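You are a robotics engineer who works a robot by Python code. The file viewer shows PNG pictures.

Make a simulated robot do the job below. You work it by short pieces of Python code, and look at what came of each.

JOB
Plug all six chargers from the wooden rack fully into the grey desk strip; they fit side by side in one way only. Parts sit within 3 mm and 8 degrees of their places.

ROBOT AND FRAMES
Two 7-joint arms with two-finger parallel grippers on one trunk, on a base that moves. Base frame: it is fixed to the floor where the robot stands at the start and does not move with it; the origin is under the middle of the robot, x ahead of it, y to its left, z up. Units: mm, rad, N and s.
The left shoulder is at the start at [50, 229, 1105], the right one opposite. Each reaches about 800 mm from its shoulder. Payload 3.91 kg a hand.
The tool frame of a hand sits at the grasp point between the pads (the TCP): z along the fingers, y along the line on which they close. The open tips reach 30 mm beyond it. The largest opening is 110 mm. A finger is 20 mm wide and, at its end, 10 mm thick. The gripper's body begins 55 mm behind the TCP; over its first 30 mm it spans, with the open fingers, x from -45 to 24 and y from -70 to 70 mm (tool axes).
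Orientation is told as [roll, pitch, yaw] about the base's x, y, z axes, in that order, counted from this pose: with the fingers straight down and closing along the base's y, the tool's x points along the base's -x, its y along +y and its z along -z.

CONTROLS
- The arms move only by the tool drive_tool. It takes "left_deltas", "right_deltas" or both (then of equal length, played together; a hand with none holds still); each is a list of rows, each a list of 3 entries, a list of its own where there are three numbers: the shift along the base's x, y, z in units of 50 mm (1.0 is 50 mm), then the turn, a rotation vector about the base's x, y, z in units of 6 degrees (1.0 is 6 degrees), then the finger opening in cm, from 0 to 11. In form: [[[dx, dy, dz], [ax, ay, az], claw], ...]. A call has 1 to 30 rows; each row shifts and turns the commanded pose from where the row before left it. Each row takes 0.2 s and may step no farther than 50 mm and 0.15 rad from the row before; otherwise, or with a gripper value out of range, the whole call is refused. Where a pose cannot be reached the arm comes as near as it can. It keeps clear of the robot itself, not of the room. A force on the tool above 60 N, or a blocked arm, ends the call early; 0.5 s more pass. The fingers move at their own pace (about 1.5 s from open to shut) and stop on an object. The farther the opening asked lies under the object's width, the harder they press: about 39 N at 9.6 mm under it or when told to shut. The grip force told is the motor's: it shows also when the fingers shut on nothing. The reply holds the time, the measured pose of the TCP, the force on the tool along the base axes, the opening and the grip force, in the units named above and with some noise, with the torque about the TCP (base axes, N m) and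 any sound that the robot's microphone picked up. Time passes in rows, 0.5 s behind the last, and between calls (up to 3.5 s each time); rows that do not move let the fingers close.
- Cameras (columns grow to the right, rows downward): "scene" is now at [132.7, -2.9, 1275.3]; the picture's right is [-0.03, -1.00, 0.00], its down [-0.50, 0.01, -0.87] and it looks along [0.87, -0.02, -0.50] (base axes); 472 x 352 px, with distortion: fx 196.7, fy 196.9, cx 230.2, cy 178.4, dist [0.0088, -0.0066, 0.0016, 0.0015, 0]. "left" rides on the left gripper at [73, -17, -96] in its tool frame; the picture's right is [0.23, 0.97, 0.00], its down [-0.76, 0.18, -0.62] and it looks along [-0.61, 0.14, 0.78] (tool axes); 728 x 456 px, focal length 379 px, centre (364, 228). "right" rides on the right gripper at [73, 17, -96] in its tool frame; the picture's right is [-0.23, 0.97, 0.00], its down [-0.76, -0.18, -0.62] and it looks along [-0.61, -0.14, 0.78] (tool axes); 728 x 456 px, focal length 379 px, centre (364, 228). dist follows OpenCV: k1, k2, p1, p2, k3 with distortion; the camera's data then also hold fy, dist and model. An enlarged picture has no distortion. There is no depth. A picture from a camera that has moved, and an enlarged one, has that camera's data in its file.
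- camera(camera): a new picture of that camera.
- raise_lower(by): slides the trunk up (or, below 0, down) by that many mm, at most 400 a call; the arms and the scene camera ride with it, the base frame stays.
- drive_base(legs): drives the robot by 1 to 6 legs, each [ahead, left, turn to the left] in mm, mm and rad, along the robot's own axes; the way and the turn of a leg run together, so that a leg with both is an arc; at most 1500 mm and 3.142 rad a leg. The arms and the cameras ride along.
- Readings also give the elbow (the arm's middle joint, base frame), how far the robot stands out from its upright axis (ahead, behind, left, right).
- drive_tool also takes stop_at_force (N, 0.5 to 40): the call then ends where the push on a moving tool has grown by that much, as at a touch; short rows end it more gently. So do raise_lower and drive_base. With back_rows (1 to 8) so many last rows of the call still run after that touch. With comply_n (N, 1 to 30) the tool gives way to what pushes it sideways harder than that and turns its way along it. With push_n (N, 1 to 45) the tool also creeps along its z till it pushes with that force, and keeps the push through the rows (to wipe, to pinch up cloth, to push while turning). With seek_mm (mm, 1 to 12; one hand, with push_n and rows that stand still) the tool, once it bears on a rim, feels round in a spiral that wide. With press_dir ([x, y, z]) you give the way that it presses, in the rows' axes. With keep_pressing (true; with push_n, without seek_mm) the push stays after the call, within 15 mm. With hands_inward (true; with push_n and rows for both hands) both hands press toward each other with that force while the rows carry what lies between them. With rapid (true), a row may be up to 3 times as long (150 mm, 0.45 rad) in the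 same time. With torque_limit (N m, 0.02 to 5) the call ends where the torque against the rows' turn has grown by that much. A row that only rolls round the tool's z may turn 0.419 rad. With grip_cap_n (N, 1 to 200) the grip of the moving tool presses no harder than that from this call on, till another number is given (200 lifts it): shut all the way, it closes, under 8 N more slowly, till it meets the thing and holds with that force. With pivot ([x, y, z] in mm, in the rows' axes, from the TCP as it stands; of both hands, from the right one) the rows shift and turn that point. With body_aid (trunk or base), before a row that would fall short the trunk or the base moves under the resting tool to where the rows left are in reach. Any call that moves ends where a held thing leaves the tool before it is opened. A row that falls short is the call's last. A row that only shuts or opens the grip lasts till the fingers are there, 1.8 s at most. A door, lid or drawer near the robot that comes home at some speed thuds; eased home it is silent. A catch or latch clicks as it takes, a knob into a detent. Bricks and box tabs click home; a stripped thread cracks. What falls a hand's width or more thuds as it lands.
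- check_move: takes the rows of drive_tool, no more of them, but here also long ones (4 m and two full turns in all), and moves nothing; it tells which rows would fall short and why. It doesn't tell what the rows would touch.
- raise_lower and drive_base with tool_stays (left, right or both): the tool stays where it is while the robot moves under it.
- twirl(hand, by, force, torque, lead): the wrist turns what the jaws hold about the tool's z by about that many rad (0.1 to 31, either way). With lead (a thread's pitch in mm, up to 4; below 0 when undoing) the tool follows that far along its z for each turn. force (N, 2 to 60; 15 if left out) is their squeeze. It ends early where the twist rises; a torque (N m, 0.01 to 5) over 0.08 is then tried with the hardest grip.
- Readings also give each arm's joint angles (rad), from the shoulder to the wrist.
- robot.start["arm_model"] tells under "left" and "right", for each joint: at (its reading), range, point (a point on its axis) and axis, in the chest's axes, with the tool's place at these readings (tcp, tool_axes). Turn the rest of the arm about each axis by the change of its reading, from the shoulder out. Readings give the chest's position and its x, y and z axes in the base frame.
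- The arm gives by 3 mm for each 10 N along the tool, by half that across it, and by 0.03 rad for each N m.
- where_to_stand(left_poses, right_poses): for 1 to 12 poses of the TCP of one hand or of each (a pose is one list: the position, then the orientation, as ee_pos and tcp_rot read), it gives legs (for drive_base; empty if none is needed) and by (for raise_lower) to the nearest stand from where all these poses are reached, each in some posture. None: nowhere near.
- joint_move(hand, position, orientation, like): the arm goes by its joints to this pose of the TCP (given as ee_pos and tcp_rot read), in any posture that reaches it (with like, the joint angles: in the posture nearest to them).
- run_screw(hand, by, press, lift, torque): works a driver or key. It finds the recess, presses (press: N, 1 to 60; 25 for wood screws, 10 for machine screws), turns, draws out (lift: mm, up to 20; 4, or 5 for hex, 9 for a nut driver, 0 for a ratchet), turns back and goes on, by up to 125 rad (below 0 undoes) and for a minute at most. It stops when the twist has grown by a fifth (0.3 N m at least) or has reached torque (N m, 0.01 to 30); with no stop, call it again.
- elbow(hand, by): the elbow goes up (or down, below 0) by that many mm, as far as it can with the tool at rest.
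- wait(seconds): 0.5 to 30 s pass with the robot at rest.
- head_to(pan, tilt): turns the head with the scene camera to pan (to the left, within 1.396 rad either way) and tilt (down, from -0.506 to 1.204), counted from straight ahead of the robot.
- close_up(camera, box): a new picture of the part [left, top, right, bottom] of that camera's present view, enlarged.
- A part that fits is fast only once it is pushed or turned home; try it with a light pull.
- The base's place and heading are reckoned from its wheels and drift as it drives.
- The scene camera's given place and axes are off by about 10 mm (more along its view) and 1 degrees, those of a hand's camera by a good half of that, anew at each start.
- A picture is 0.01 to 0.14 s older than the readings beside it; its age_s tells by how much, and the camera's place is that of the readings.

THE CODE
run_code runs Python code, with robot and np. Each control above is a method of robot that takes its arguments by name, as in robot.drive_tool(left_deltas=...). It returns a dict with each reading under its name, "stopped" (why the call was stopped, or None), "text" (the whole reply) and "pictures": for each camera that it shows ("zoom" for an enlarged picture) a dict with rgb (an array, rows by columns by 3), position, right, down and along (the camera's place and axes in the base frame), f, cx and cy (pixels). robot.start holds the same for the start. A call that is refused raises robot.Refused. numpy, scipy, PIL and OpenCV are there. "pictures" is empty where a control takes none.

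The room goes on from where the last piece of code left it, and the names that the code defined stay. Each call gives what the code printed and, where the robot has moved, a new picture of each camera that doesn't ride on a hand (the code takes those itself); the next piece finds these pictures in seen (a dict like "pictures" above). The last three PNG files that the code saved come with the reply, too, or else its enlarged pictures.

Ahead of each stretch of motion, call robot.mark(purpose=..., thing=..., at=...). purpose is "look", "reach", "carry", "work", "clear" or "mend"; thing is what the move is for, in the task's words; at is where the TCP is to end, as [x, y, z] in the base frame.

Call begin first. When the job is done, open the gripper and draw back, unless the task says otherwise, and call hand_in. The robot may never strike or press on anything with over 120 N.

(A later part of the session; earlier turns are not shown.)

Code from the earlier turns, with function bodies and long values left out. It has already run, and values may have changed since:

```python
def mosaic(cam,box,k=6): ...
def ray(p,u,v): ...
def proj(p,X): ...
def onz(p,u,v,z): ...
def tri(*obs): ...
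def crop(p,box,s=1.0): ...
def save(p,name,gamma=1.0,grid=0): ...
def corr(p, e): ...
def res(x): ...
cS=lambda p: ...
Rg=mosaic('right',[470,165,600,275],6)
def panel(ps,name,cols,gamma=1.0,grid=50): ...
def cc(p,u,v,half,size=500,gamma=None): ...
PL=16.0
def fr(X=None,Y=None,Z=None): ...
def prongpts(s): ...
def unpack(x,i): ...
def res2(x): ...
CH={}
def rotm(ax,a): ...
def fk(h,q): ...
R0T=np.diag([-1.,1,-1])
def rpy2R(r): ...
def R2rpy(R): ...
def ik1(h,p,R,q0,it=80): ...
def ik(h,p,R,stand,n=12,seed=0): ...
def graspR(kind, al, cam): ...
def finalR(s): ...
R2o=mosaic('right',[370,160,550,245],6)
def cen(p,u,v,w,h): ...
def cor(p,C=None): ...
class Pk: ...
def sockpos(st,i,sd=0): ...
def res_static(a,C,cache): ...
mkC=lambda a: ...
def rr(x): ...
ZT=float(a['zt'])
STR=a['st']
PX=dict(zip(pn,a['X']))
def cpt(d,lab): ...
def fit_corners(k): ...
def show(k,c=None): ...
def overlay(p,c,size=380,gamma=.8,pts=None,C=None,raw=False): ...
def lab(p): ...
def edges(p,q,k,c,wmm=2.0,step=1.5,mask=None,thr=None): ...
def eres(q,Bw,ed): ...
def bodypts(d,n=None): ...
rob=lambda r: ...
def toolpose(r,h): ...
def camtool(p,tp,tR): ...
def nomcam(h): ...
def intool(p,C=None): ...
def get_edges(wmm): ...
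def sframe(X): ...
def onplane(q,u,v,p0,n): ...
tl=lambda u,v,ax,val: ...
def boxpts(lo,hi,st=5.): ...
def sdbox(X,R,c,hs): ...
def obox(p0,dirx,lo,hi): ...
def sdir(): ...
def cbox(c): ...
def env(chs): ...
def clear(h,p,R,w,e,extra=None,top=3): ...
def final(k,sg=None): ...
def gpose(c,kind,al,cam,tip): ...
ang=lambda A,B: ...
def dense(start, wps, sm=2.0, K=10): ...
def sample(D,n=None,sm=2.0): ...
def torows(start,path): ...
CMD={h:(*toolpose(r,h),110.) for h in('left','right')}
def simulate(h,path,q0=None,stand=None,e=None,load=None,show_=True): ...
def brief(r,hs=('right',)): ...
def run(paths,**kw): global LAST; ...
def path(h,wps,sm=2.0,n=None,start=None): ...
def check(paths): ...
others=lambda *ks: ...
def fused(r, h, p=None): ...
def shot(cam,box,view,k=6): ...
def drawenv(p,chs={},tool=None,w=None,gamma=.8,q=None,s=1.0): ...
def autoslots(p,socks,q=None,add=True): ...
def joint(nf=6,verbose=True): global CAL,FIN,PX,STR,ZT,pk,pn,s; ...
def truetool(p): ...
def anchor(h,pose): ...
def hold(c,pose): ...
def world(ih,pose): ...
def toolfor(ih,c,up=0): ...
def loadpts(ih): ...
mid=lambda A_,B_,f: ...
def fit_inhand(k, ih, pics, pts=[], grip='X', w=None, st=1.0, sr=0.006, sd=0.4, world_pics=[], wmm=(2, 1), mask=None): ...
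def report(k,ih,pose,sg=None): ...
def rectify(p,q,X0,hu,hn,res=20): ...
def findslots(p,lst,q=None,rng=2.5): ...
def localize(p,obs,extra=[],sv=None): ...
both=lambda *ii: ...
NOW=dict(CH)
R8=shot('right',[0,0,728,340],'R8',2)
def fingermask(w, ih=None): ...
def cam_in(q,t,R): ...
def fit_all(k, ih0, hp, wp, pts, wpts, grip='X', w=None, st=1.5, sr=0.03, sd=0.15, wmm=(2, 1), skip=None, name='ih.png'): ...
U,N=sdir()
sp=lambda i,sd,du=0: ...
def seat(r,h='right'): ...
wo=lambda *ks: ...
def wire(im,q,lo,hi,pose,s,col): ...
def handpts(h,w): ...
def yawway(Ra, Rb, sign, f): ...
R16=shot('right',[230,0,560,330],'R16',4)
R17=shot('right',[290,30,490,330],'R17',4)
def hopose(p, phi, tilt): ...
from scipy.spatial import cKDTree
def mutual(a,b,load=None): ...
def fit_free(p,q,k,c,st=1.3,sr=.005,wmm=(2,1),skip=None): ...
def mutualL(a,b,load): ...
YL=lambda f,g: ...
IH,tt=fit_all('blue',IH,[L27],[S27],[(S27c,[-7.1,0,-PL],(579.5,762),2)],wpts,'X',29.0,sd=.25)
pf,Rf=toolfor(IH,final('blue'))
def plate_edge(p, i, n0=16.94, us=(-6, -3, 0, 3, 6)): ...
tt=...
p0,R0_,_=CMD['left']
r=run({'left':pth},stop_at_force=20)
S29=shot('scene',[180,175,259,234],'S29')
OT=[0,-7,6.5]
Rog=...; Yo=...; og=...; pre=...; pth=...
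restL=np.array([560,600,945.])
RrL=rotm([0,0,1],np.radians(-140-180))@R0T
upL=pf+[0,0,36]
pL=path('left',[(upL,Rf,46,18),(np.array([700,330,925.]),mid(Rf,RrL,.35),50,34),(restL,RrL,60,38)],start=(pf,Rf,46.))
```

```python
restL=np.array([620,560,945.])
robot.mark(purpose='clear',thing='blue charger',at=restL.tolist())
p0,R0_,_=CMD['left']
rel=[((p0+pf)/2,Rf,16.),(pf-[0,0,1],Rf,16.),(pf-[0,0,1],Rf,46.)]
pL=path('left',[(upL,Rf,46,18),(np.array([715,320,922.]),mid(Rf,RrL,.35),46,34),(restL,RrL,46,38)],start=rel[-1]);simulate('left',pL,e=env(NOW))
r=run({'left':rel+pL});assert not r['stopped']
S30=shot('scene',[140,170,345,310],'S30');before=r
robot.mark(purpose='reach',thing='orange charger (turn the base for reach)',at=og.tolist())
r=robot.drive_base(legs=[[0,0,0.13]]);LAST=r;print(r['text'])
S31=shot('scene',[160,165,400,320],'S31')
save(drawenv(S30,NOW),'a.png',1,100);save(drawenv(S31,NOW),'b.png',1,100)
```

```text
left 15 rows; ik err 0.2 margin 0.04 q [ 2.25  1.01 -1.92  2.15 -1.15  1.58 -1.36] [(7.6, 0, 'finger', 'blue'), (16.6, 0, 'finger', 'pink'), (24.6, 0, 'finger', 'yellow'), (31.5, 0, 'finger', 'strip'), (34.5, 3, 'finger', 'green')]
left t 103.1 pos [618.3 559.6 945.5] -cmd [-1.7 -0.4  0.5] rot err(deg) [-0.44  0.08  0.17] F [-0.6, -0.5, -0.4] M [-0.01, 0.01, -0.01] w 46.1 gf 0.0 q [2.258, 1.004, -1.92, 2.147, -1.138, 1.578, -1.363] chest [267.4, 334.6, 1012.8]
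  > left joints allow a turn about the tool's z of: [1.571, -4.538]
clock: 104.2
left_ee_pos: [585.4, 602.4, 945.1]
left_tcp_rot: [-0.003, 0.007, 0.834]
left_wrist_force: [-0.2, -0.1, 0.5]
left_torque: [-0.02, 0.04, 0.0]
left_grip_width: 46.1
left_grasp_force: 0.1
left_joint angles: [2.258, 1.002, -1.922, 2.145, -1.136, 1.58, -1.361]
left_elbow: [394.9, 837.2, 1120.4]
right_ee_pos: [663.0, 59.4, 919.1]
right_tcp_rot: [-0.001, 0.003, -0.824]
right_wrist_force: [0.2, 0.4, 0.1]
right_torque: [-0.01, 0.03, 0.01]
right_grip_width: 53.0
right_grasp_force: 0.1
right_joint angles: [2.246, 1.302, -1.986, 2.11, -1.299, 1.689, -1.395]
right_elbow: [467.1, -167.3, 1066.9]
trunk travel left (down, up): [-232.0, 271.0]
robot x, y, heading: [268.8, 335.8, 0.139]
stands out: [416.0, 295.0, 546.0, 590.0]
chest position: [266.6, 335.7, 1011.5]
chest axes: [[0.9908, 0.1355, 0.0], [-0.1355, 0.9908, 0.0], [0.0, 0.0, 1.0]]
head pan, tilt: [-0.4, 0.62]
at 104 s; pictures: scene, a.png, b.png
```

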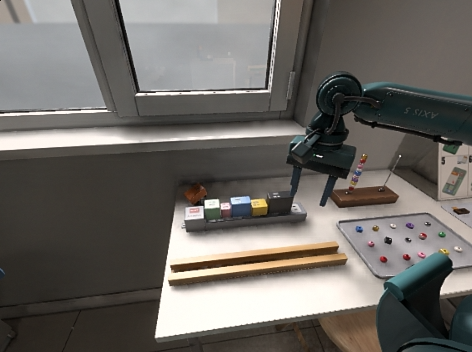

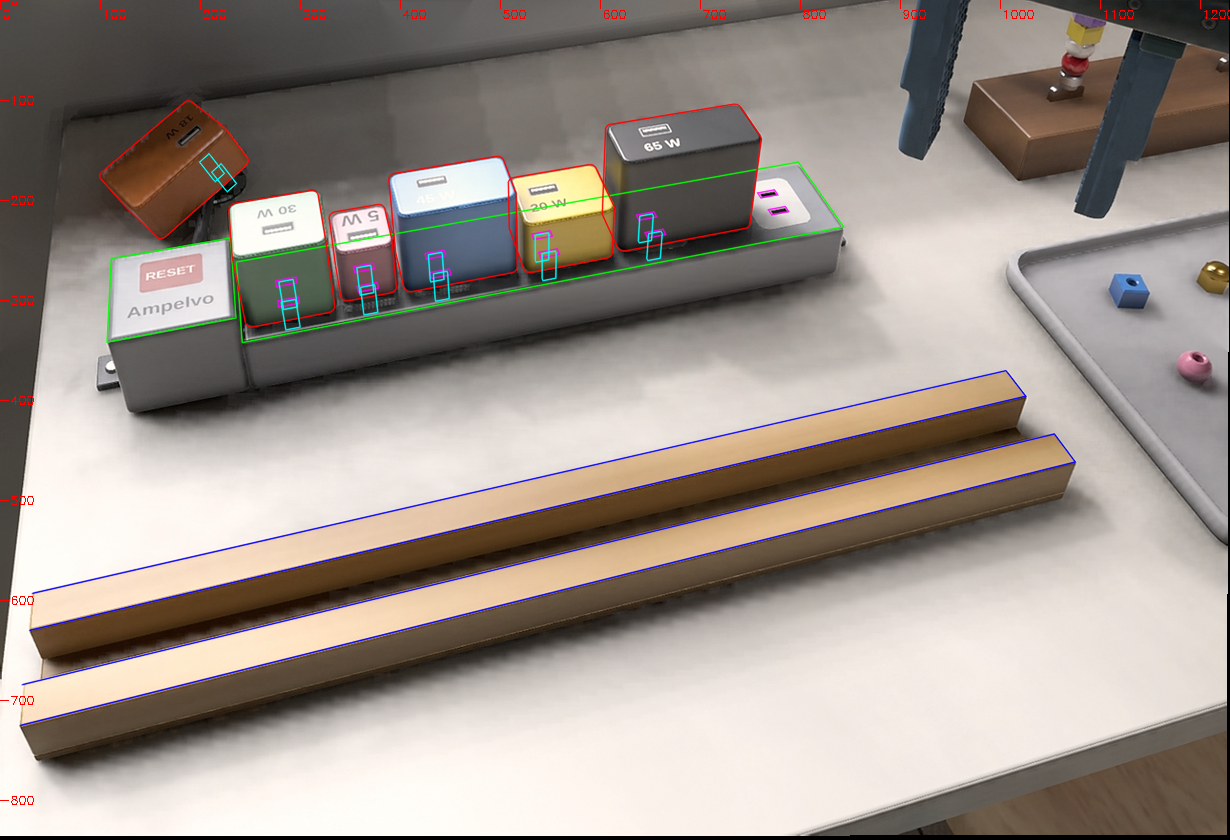

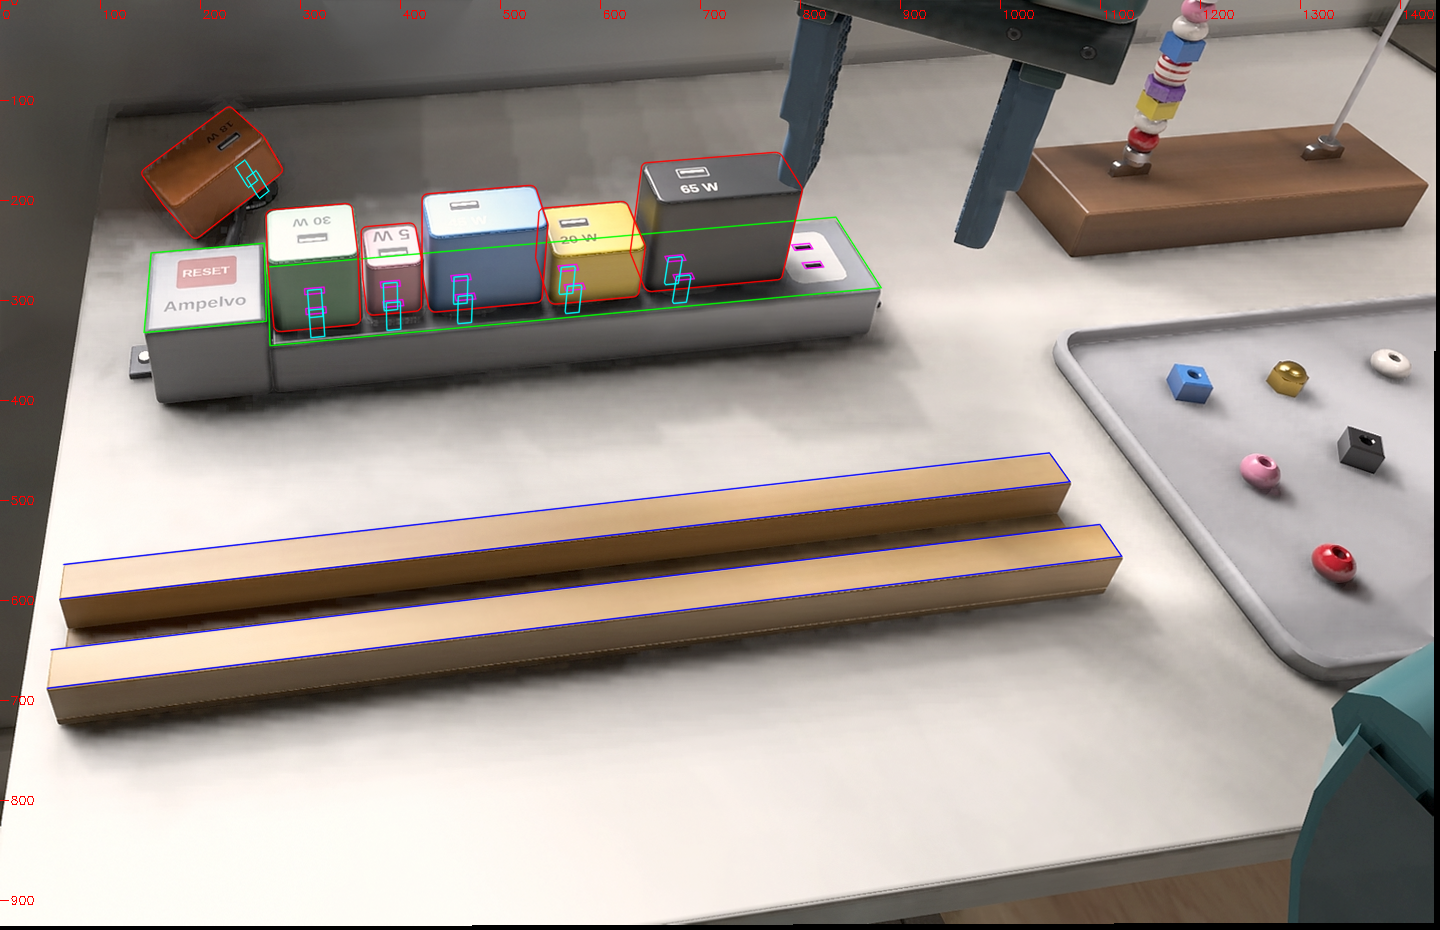

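```python
for h in('left','right'): CMD[h]=(*toolpose(r,h),CMD[h][2])
STAND=[267.5,335.3,.136,1011.5]
pre=og-Rog[:,2]*29-Yo*22
R0_=CMD['right'][1]
wps=[(np.array([740,240,915.]),mid(R0_,Rog,.5),56,35),(pre-Rog[:,2]*40+[-22,8,8],mid(R0_,Rog,.95),57,28),(pre,Rog,57,16)]
pth=path('right',wps);q=simulate('right',pth,e=env(NOW));simulate('right',path('right',[(og,Rog,54,8)],start=pth[-1]),q0=q,e=env(NOW))
print(min(mutual(a,CMD['left']) for a in pth))
t_=robot.check_move(right_deltas=torows(CMD['right'],pth+[(og,Rog,54.)]))['text'];print(t_);assert 'every row' in t_
r=run({'right':pth})
R32=shot('right',[100,0,728,340],'R32',2);R32o=shot('right',[280,80,500,320],'R32',4);S32=shot('scene',[140,120,300,235],'S32')
save(drawenv(R32,NOW,R32['tool'],57),'a.png',1,100);save(drawenv(S32,NOW,R32['tool'],57,gamma=.65,s=1.5),'b.png',1,100)
```

```text
right 18 rows; ik err 0.2 margin 0.18 q [ 1.69 -0.22 -2.19  0.59 -1.48  1.69 -1.07] [(9.7, 17, 'finger', 'orange'), (18.6, 14, 'finger', 'head'), (20.2, 17, 'body', 'sill'), (27.0, 17, 'finger', 'table'), (27.9, 9, 'finger', 'green')]
right 7 rows; ik err 0.1 margin 0.19 q [ 1.69 -0.12 -2.21  0.69 -1.5   1.63 -1.06] [(6.8, 4, 'finger', 'orange'), (11.1, 6, 'finger', 'table'), (16.0, 3, 'body', 'sill'), (26.1, 0, 'finger', 'head'), (27.2, 6, 'ring', 'sill')]
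150.945671397354
every row is in reach
right t 108.3 pos [872.6 338.1 820.9] -cmd [1.33 2.02 0.85] rot err(deg) [0.33 0.14 0.12] F [0.4, 0.9, 0.0] M [0.01, -0.03, -0.06] w 56.6 gf 0.0 q [1.686, -0.227, -2.171, 0.565, -1.499, 1.703, -1.094] chest [266.6, 335.1, 1004.7]
  > right joints allow a turn about the tool's z of: [4.014, -1.92]
at 108 s; pictures: scene, a.png, b.png
```

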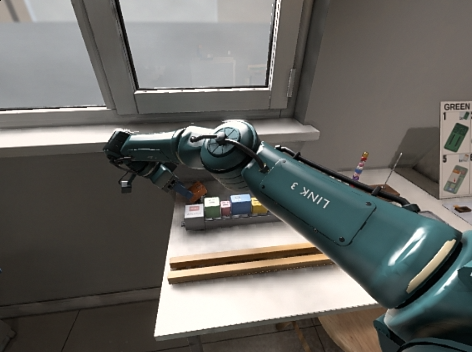

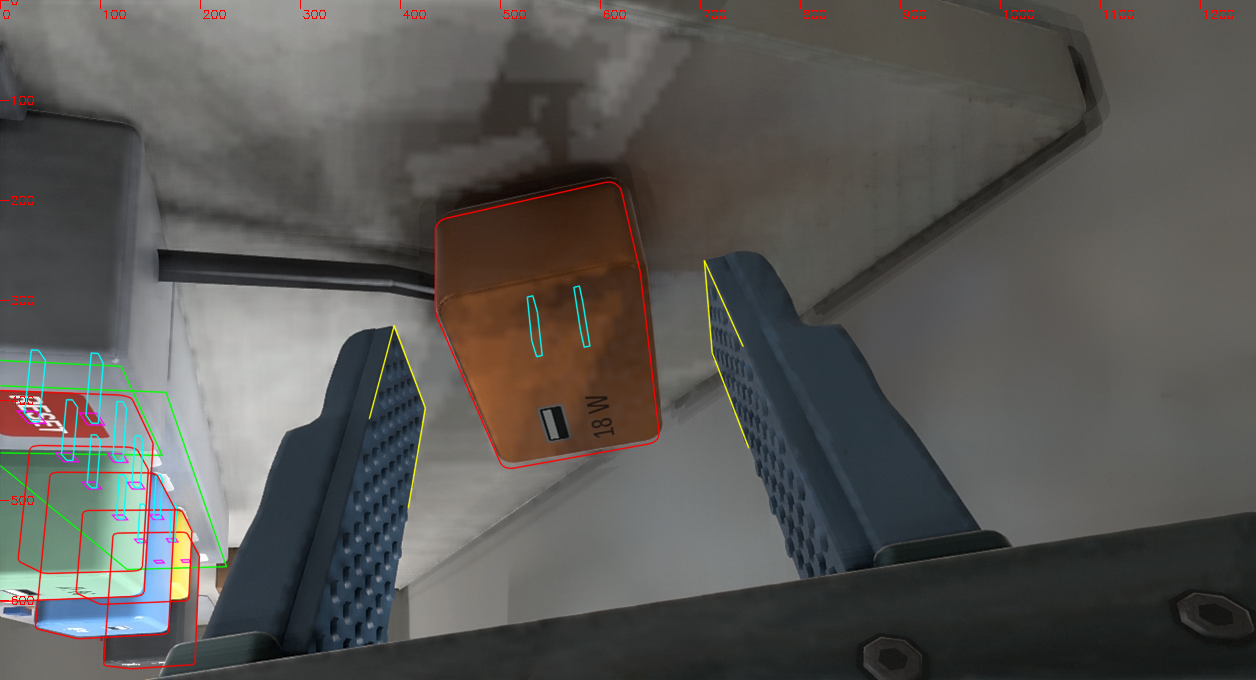

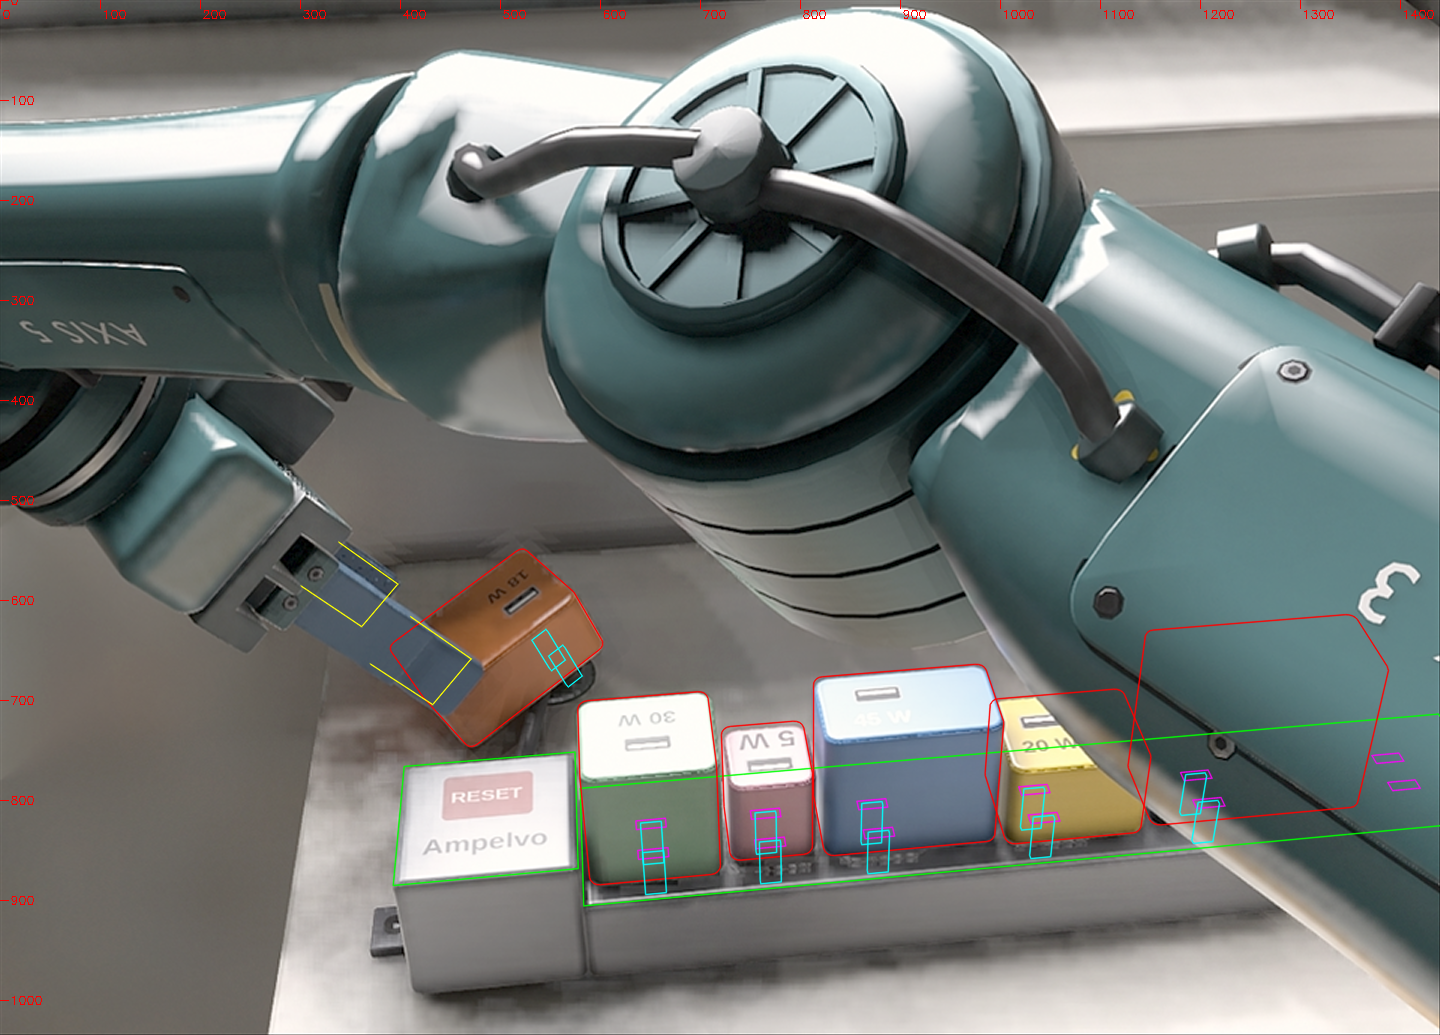

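```python
def plane(q,a,b):
    o,d1=ray(q,*a);_,d2=ray(q,*b);n=np.cross(d1,d2);return o,n/np.linalg.norm(n)
o2,n2=plane(cor(R2o),(806,5),(752,135))
cab=[onplane(cor(R32),u,v,o2,n2) for u,v in((165,266),(280,270),(390,275),(432,284))];print(cab,ZT)
cO,ed=fit_free(R32o,cor(R32o),'orange',CH['orange'],sr=.012)
show('orange',cO)
panel([overlay(R32o,cO,600,pts=ed[:,3:5],gamma=.55)],'a.png',1,grid=0)
og,Rog=gpose(cO,'X',-17,-1,OT)
C_=np.concatenate([np.linspace(a,b,30) for a,b in zip(cab[:-1],cab[1:])])
for tip in([0,-7,6.5],[0,-7,9],[0,-5,9]):
    p,R=gpose(cO,'X',-17,-1,tip);print(tip,'finger to cable axis',cKDTree(C_).query(handpts('right',54)['finger']@R.T+p)[0].min(),clear('right',p,R,54,env(wo('orange'))))
```

```text
[array([802.81, 303.3 , 772.94]), array([824.16, 297.07, 769.74]), array([847.62, 290.09, 766.47]), array([857.49, 286.38, 766.54])] 760.537503229794
free fit [ 1.16  0.21 -0.7 ] [-0.06  1.44 -0.23] cost 17.8
orange t [890.51 276.02 775.56] d [ 40.44 -45.22  13.87  26.88] X [-0.94 -0.33  0.06] Y [ 0.34 -0.89  0.31] Z [-0.05  0.31  0.95] low 760.7 759.0
[0, -7, 6.5] finger to cable axis 9.73293182076503 [(11.0, 'finger', 'table'), (18.2, 'body', 'sill'), (25.6, 'ring', 'sill')]
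[0, -7, 9] finger to cable axis 11.70748177696228 [(13.3, 'finger', 'table'), (15.8, 'body', 'sill'), (25.0, 'ring', 'sill')]
[0, -5, 9] finger to cable axis 12.929996639115986 [(14.0, 'finger', 'table'), (15.1, 'body', 'sill'), (23.9, 'ring', 'sill')]
at 108 s; pictures: a.png
```

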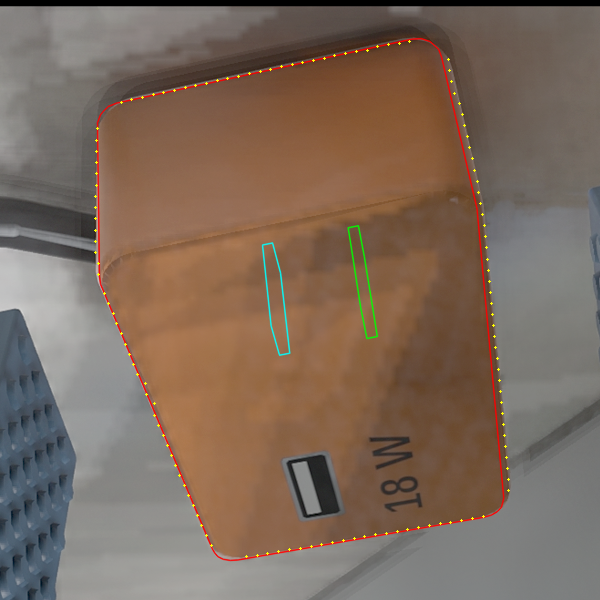

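```python
anchor('right',R32['tool'])
OT=[0,-6,8];og,Rog=gpose(cO,'X',-17,-1,OT);NOW['orange']=cO;Yo=cO['R'][:,1]
pth=path('right',[(og-Rog[:,2]*16-Yo*10,Rog,57,11),(og,Rog,56,9)],sm=1.3);simulate('right',pth,e=env(NOW))
robot.mark(purpose='reach',thing='orange charger',at=og.tolist())
r=run({'right':pth+[(og,Rog,27.)]})
R33=shot('right',[260,30,530,330],'R33',3)
IH0=hold(cO,(og,Rog));IH=fit_inhand('orange',IH0,[R33],[],'X',r['right_grip_width'],sd=.3,sr=.015)
NOW.pop('orange')
ph,Rh=toolfor(IH,final('orange'),PL+20);hvp=ph+U*7;print(ph,R2rpy(Rh))
Yw,d_=yawway(Rog,Rh,-1,0);print(np.degrees(d_))
w1=[(og-Rog[:,2]*20-Yo*5+[0,0,4],Rog,27,12),(og-Rog[:,2]*50+[-38,20,22],Yw(0.0,.05),27,26),(np.array([790,285,930.]),Yw(.1,.45),27,32,.143),(np.array([745,150,930.]),Yw(.45,.9),27,30,.143),(hvp+[0,20,62],Yw(.75,1),27,25,.143)]
pa_=path('right',w1,sm=1.6);pb_=path('right',[(hvp+[0,0,30],Rh,27,25,.14),(hvp,Rh,27,13)],sm=1.6,start=pa_[-1]);print(len(pa_),len(pb_))
simulate('right',pa_+pb_,e=env(NOW),load=loadpts(IH));check({'right':pa_+pb_+[(*toolfor(IH,final('orange'),-12),27.)]})
for i,(p_,R_,g_) in enumerate(pa_+pb_): print(i,p_.round(),clear('right',p_,R_,41,env(NOW),loadpts(IH),top=2))
```

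```text
anchor [1.83 1.4  0.18] [0.32 0.11 0.06]
right 6 rows; ik err 0.2 margin 0.19 q [ 1.68 -0.11 -2.18  0.68 -1.51  1.64 -1.06] [(7.6, 0, 'finger', 'orange'), (11.5, 2, 'body', 'sill'), (12.7, 5, 'finger', 'table'), (24.7, 5, 'ring', 'sill'), (27.1, 5, 'wrist', 'sill')]
right t 110.6 pos [883.  299.7 805.3] -cmd [-0.73 -0.99 -0.42] rot err(deg) [-0.41 -0.35  0.2 ] F [0.9, 1.1, -0.1] M [0.01, -0.02, 0.03] w 41.3 gf 39.4 q [1.696, -0.108, -2.182, 0.702, -1.515, 1.644, -1.052] chest [266.6, 335.1, 1004.7]
  > right joints allow a turn about the tool's z of: [4.014, -1.92]
in hand: turn [-0.2   0.73  0.05] shift [ 0.02  0.21 -1.02] d [ 41.16 -45.1   13.72  26.8 ] cost 12.0 sd [0.18 0.41 0.11 0.31 0.1  0.48]
[734.52  13.56 861.59] [-0.   -0.31  1.43]
-207.5852504298918
26 11
right 37 rows; ik err 0.2 margin 0.14 q [ 2.41  1.36 -2.42  1.79 -1.17  1.33  2.16] [(2.2, 0, 'load', 'table'), (7.6, 1, 'body', 'sill'), (10.7, 34, 'load', 'black'), (16.5, 0, 'finger', 'table'), (20.0, 36, 'load', 'strip')]
every row is in reach
0 [883. 303. 809.] [(2.2, 'load', 'table'), (13.6, 'body', 'sill')]
1 [881. 310. 817.] [(7.6, 'body', 'sill'), (10.1, 'load', 'table')]
2 [875. 319. 828.] [(10.4, 'body', 'sill'), (21.3, 'load', 'table')]
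3 [862. 330. 843.] [(20.6, 'body', 'sill'), (31.2, 'load', 'head')]
4 [846. 341. 860.] [(27.0, 'load', 'head'), (29.9, 'finger', 'head')]
5 [831. 337. 878.] [(36.4, 'load', 'head'), (42.0, 'load', 'green')]
6 [815. 318. 898.] [(32.5, 'load', 'green'), (46.4, 'load', 'head')]
7 [800. 298. 917.] [(37.9, 'load', 'green'), (57.0, 'finger', 'green')]
8 [789. 280. 929.] [(48.5, 'load', 'green'), (62.8, 'load', 'pink')]
9 [783. 265. 930.] [(49.4, 'load', 'green'), (55.5, 'load', 'blue')]
10 [778. 249. 930.] [(48.2, 'load', 'blue'), (49.7, 'load', 'green')]
11 [773. 234. 930.] [(45.0, 'load', 'blue'), (52.8, 'load', 'green')]
12 [768. 219. 930.] [(44.3, 'load', 'blue'), (46.1, 'cam', 'sill')]
13 [763. 204. 930.] [(39.0, 'cam', 'sill'), (44.0, 'load', 'blue')]
14 [758. 189. 930.] [(34.9, 'cam', 'sill'), (43.7, 'load', 'blue')]
15 [753. 174. 930.] [(33.3, 'cam', 'sill'), (43.5, 'load', 'blue')]
16 [748. 159. 930.] [(33.6, 'cam', 'sill'), (43.9, 'load', 'blue')]
17 [745. 143. 930.] [(33.9, 'cam', 'sill'), (40.5, 'load', 'black')]
18 [743. 127. 929.] [(33.9, 'cam', 'sill'), (34.8, 'load', 'black')]
19 [741. 111. 928.] [(33.5, 'load', 'black'), (35.3, 'cam', 'sill')]
20 [740.  95. 927.] [(32.5, 'load', 'black'), (36.9, 'cam', 'sill')]
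21 [738.  79. 926.] [(31.4, 'load', 'black'), (38.0, 'cam', 'sill')]
22 [737.  62. 925.] [(30.5, 'load', 'black'), (41.1, 'cam', 'sill')]
23 [735.  46. 925.] [(29.6, 'load', 'black'), (46.4, 'cam', 'sill')]
24 [734.  32. 924.] [(28.8, 'load', 'black'), (48.8, 'finger', 'black')]
25 [734.  27. 924.] [(28.7, 'load', 'black'), (48.5, 'finger', 'black')]
26 [734.  26. 922.] [(27.2, 'load', 'black'), (47.1, 'finger', 'black')]
27 [734.  23. 918.] [(23.5, 'load', 'black'), (43.4, 'finger', 'black')]
28 [734.  20. 913.] [(19.7, 'load', 'black'), (40.2, 'finger', 'black')]
29 [734.  17. 909.] [(16.7, 'load', 'black'), (37.7, 'finger', 'black')]
30 [734.  15. 904.] [(15.2, 'load', 'black'), (35.3, 'finger', 'black')]
31 [734.  12. 900.] [(15.9, 'load', 'black'), (32.7, 'finger', 'black')]
32 [734.   9. 895.] [(17.5, 'load', 'black'), (31.1, 'finger', 'black')]
33 [734.   7. 888.] [(13.3, 'load', 'black'), (28.0, 'finger', 'black')]
34 [734.   7. 876.] [(10.7, 'load', 'black'), (22.6, 'finger', 'black')]
35 [734.   7. 866.] [(10.7, 'load', 'black'), (21.5, 'finger', 'black')]
36 [734.   7. 862.] [(10.7, 'load', 'black'), (20.0, 'load', 'strip')]
at 111 s; pictures: scene, ih.png
```

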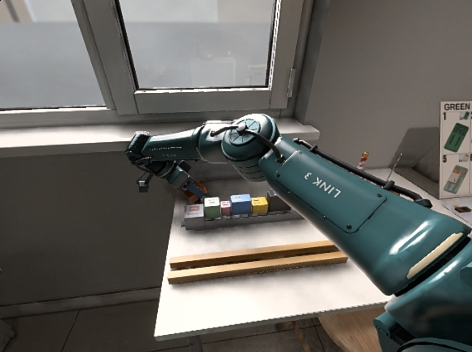

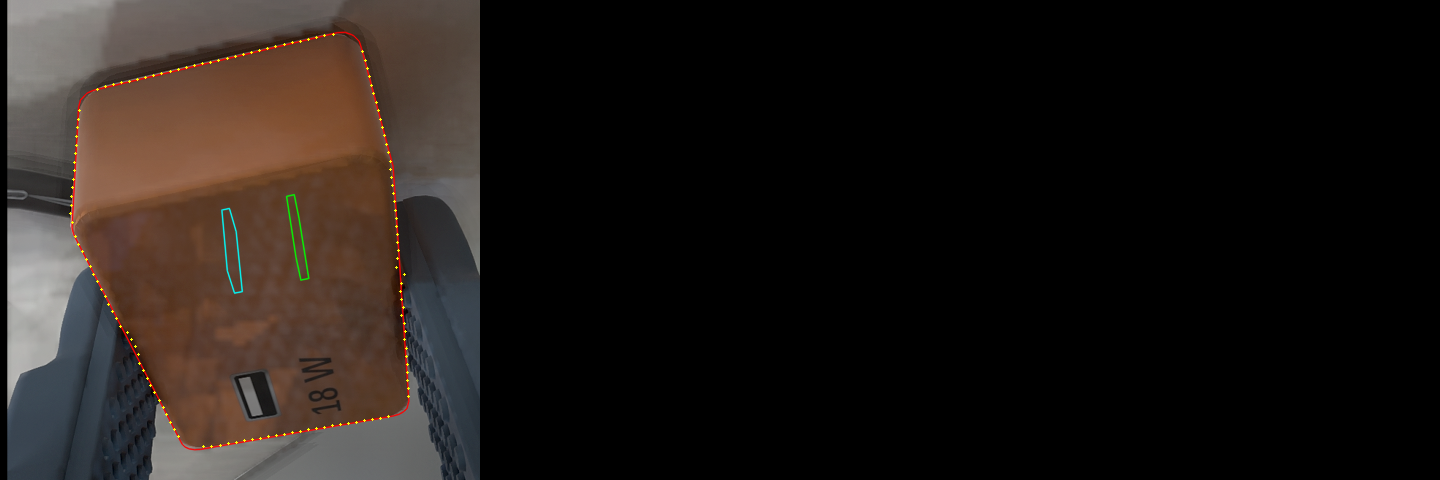

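```python
w1[0]=(og+[-5,13,14],Rog,27,9);w1[1]=(og+[-48,42,52],Yw(0.0,.05),27,24)
pa_=path('right',w1,sm=1.5);pb_=path('right',[(hvp+[0,0,30],Rh,27,25,.14),(hvp,Rh,27,13)],sm=1.6,start=pa_[-1])
Cx=np.r_[C_,np.linspace(cab[-1],[872,281,760],10)];T_=cKDTree(Cx);PP=np.r_[boxpts([-7.1,-3.2,-16],[7.1,3.2,0],2)]@IH['R'].T+IH['t']
for i,(p_,R_,g_) in enumerate([CMD['right']]+pa_[:7]): print(i,p_.round(),clear('right',p_,R_,41,env(NOW),loadpts(IH),top=2),'prongs-cable %.1f'%T_.query(PP@R_.T+p_)[0].min())
q=simulate('right',pa_+pb_,e=env(NOW),load=loadpts(IH));assert len(pa_)<=30
ms=min(d for p_,R_,g_ in pa_ for d,a,b in clear('right',p_,R_,41,{'sill':env({})['sill']},top=1));assert ms>9,ms
robot.mark(purpose='carry',thing='orange charger to the sixth socket of the desk strip',at=toolfor(IH,final('orange'))[0].tolist())
r=run({'right':pa_});assert not r['stopped'];r=run({'right':pb_})
R34=shot('right',[230,0,560,330],'R34',4);S34=shot('scene',[265,175,344,234],'S34')
S34c=crop(S34,[50,20,370,290],4)
save(drawenv(R34,{'g':world(IH,R34['tool']),'k':NOW['black']}),'a.png',1,100);save(S34c,'b.png',.8,100)
```

```text
0 [884. 301. 806.] [(-0.8, 'load', 'table'), (13.1, 'finger', 'table')] prongs-cable 14.3
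1 [883. 303. 808.] [(1.5, 'load', 'table'), (14.3, 'body', 'sill')] prongs-cable 13.0
2 [881. 308. 814.] [(7.3, 'load', 'table'), (9.8, 'body', 'sill')] prongs-cable 12.3
3 [875. 315. 822.] [(11.4, 'body', 'sill'), (15.5, 'load', 'table')] prongs-cable 17.2
4 [861. 325. 835.] [(22.3, 'body', 'sill'), (28.3, 'load', 'table')] prongs-cable 25.8
5 [845. 336. 849.] [(18.8, 'load', 'head'), (21.1, 'finger', 'head')] prongs-cable 39.7
6 [830. 334. 867.] [(24.6, 'load', 'head'), (32.7, 'finger', 'head')] prongs-cable 52.3
7 [816. 317. 889.] [(28.0, 'load', 'green'), (38.6, 'load', 'head')] prongs-cable 70.8
right 37 rows; ik err 0.2 margin 0.14 q [ 2.41  1.36 -2.43  1.79 -1.17  1.33  2.16] [(1.5, 0, 'load', 'table'), (9.8, 1, 'body', 'sill'), (10.7, 34, 'load', 'black'), (15.8, 0, 'finger', 'table'), (18.8, 4, 'load', 'head')]
right t 116.2 pos [733.1  26.  921.8] -cmd [-0.43 -0.63 -1.79] rot err(deg) [ 0.37  0.57 -0.04] F [-1.4, -1.0, -0.4] M [0.01, 0.03, 0.0] w 41.3 gf 39.2 q [2.271, 1.143, -2.19, 1.585, -0.988, 1.681, 1.323] chest [266.7, 335.0, 1005.0]
  > right joints allow a turn about the tool's z of: [1.745, -4.363]
right t 119.2 pos [733.3   8.8 860.5] -cmd [-0.23  2.17 -1.09] rot err(deg) [ 0.23 -0.21  0.24] F [0.4, 0.1, -1.4] M [0.02, 0.0, 0.0] w 41.3 gf 39.1 q [2.22, 1.396, -2.178, 1.791, -1.208, 1.393, 2.183] chest [267.9, 334.1, 1003.6]
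  > right joints allow a turn about the tool's z of: [0.873, -5.061]
at 119 s; pictures: scene, a.png, b.png
```

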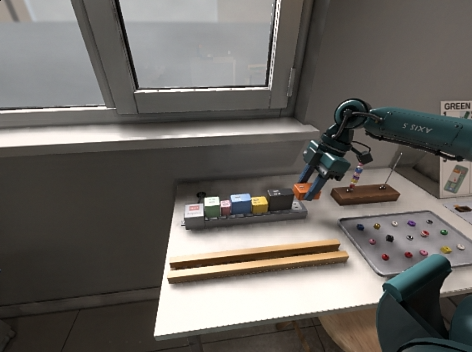

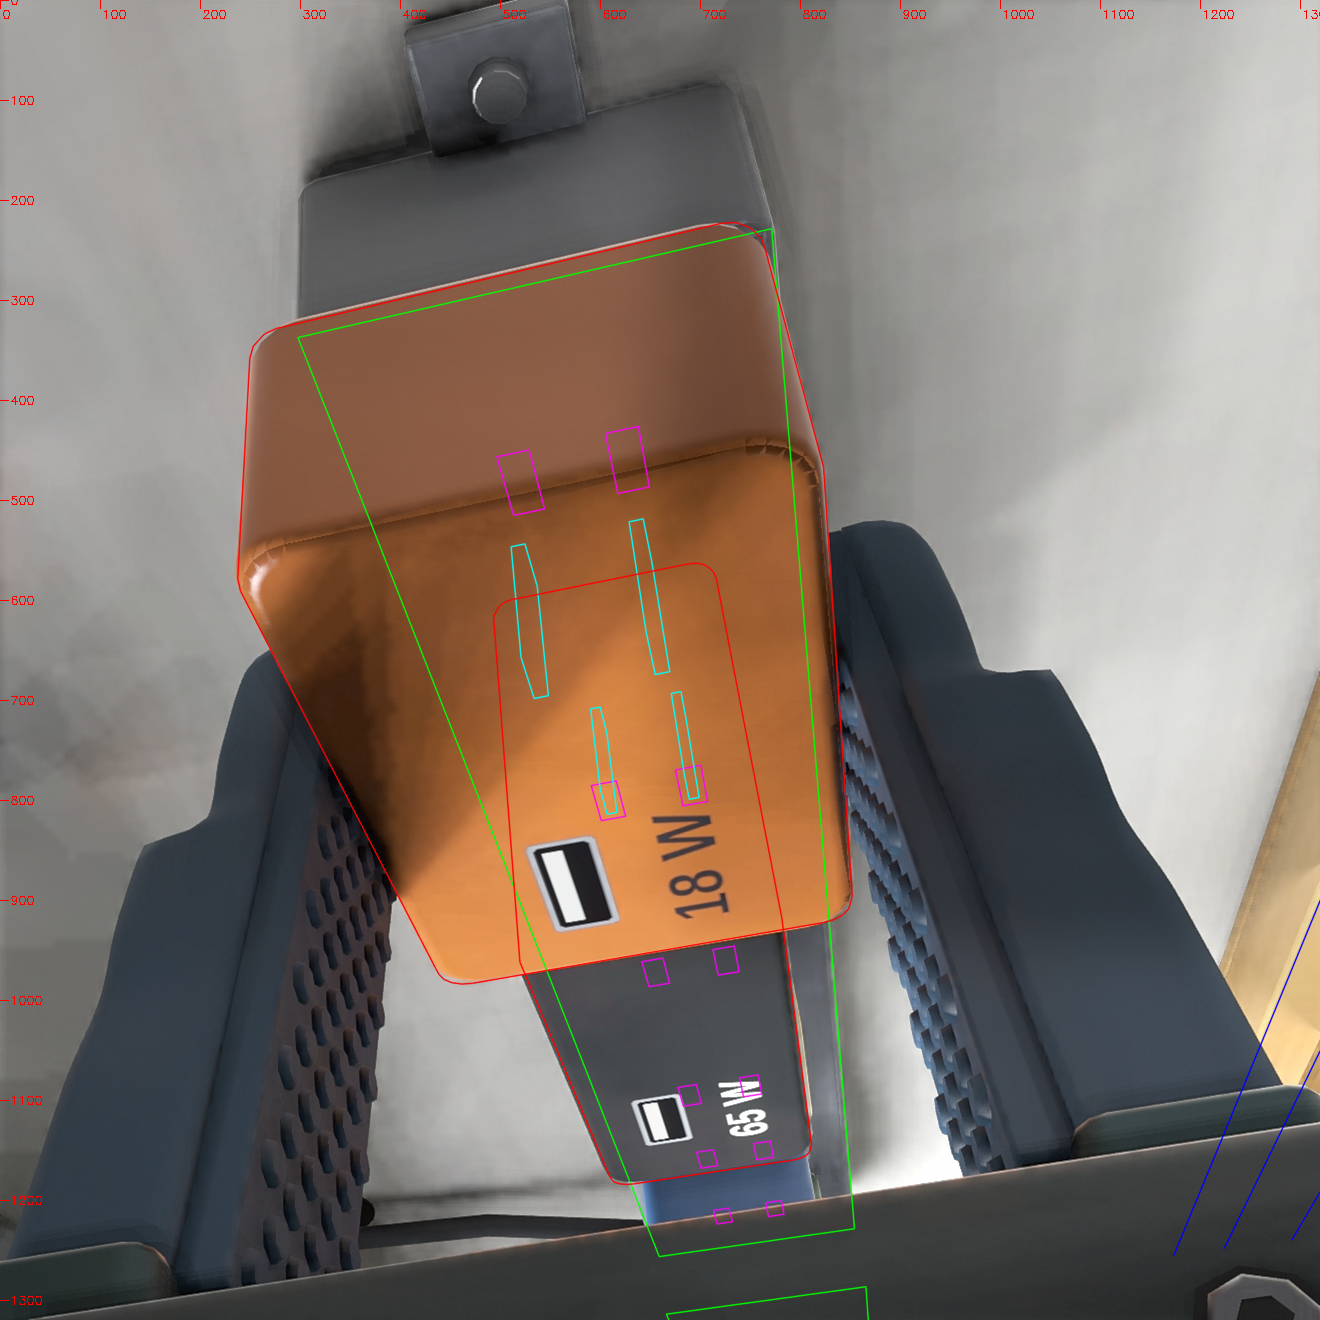

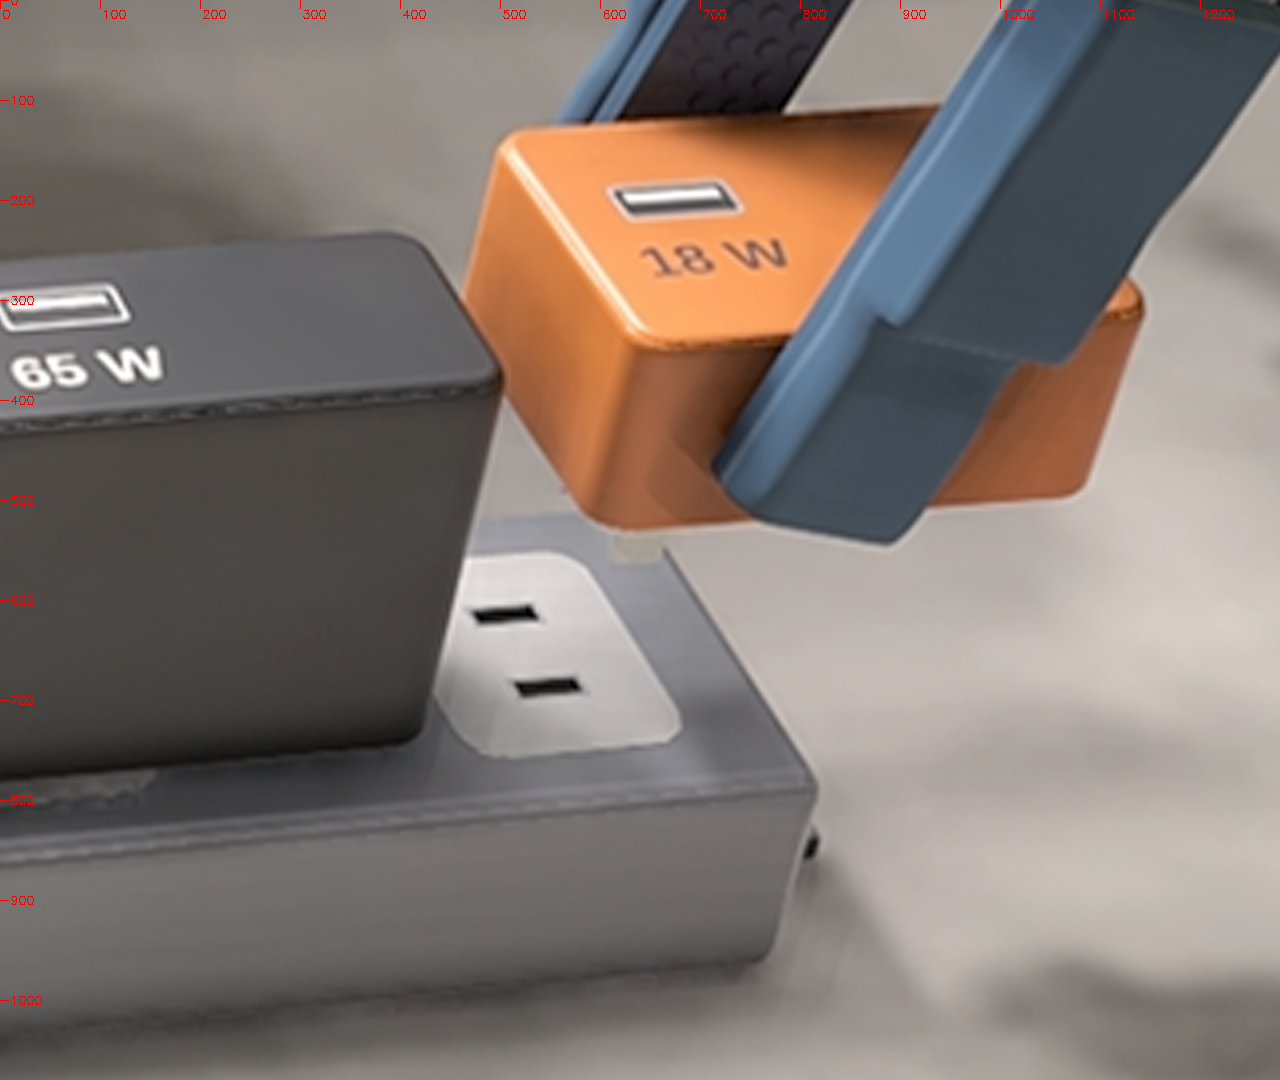

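```python
zs=STR[2]
b1,b2=onz(cor(R16),382,160,zs+53.5),onz(cor(R17),163,276,zs+53.5);print('black port',sframe(b1),sframe(b2),sframe(onz(cor(R34),662,1119,zs+53.5)))
X,e=tri((cor(R8),1251,358),(cor(R34),500,95),(cor(Rg),386,490));print('screw',sframe(X),e,sframe(PX['screw']))
for z in(2,3,4): print(z,[sframe(onz(cor(R8),u,v,ZT+z)) for u,v in((1198,356),(1257,401))],[sframe(onz(cor(R34),u,v,ZT+z)) for u,v in((406,34),(433,154),(585,120))])
save(crop(R34,[280,0,800,300],2.5),'a.png',.7,100)
```

```text
black port [171.02   4.22  53.5 ] [171.96   4.36  53.5 ] [170.9    4.46  53.5 ]
screw [265.73  -0.13 -25.07] [0.34, 0.45, 0.15] [266.63  -0.74 -24.61]
2 [array([271.9 ,  -8.57, -27.51]), array([272.27,   8.06, -27.51])] [array([272.76,   8.62, -27.51]), array([259.37,   9.23, -27.51]), array([259.04,  -8.33, -27.51])]
3 [array([271.95,  -8.78, -26.51]), array([272.32,   7.76, -26.51])] [array([273.24,   8.51, -26.51]), array([259.93,   9.11, -26.51]), array([259.6 ,  -8.34, -26.51])]
4 [array([272.01,  -9.  , -25.51]), array([272.38,   7.47, -25.51])] [array([273.71,   8.4 , -25.51]), array([260.49,   9.  , -25.51]), array([260.16,  -8.35, -25.51])]
at 119 s; pictures: a.png
```

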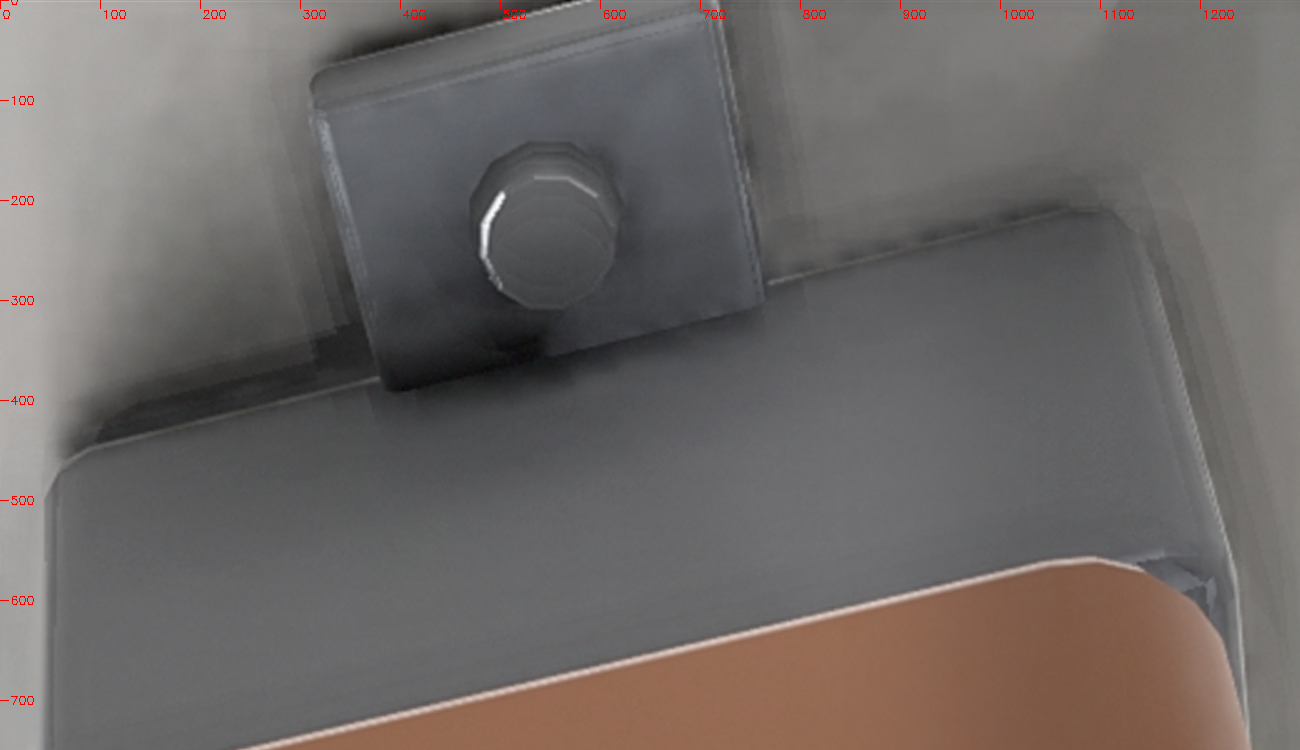

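```python
U,N=sdir();fs=lambda a,b,c:STR[:3]+U*a+N*b+[0,0,c]
SCR=fs(265.8,0,-25);BP=fs(171.4,4.3,53.5)
wpts=[(R34,SCR,(499.6,97.2),(1.2,4)),(R34,BP,(662,1119),(1.2,3))]+[(S34c,sp(5,1),(504,614),1.5),(S34c,sp(5,-1),(548,687),1.5)]
IH,tt=fit_all('orange',IH,[R34],[S34],[(S34c,[-7.1,0,-PL],(635,560.5),2.5)],wpts,'X',41.3,sd=.3)
report('orange',IH,tt)
anchor('right',tt)
pf,Rf=toolfor(IH,final('orange'));print(clear('right',pf,Rf,56,env(NOW),loadpts(IH),top=6))
```

```text
in hand: turn [-0.13 -0.2   0.09] shift [ 0.39  0.06 -0.71] d [ 41.04 -44.92  13.81  26.65] cost 15.8 sd [0.21 0.33 0.13 0.24 0.12 0.33]
 V ['R34', 'S34'] [[ 0.03  0.02  0.03  0.02 -0.26 -0.18]
 [ 0.04 -0.02  0.01 -0.19 -0.1  -0.29]]
 pts [[-2.3, 1.4]]  world [[0.1, -2.0], [0.0, 0.8], [0.4, 0.5], [-0.5, -0.6]]
orange tip offset along/across/up [ 5.86 -0.43 19.43] turn (deg, about along/across/up) [-0.1   0.47  0.2 ]
anchor [-0.11  1.46 -1.2 ] [ 0.26 -0.09  0.25]
[(-14.0, 'load', 'strip'), (3.6, 'load', 'black'), (4.1, 'finger', 'strip'), (13.5, 'load', 'table'), (18.5, 'finger', 'black'), (32.7, 'finger', 'table')]
at 119 s; pictures: ih.png
```

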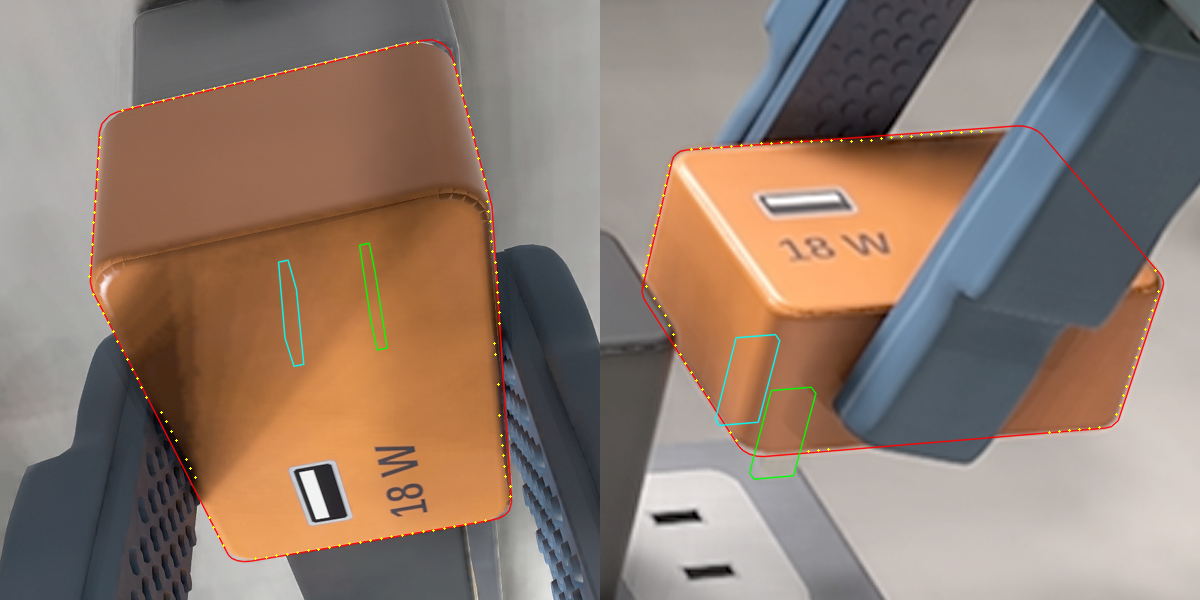

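```python
print(pf, CMD['right'])
r=run({'right':path('right',[(pf+U*.4+[0,0,PL+7],Rf,27,6),(pf+U*.3+[0,0,PL+1.8],Rf,27,4)],sm=1.2)})
R35=shot('right',[230,0,560,330],'R35',4); S35=shot('scene',[265,175,344,234],'S35'); S35c=crop(S35,[50,20,370,290],4)
report('orange',IH,truetool('right') if False else None) if False else None
save(R35,'a.png'); save(S35c,'b.png')
```

```text
[734.59  14.26 825.08] (array([733.42,   8.08, 860.39]), array([[-0.13, -0.99,  0.05],
       [-0.94,  0.14,  0.31],
       [-0.31, -0.  , -0.95]]), 27.0)
right t 120.5 pos [733.4  12.6 844.5] -cmd [-1.15 -1.37  1.62] rot err(deg) [ 0.03  0.2  -0.25] F [-0.1, -0.4, -0.6] M [-0.06, 0.0, 0.01] w 41.3 gf 39.0 q [2.182, 1.388, -2.19, 1.806, -1.229, 1.342, 2.201] chest [267.9, 334.1, 1003.6]
  > right joints allow a turn about the tool's z of: [0.698, -5.236]
at 121 s; pictures: scene, a.png, b.png
```

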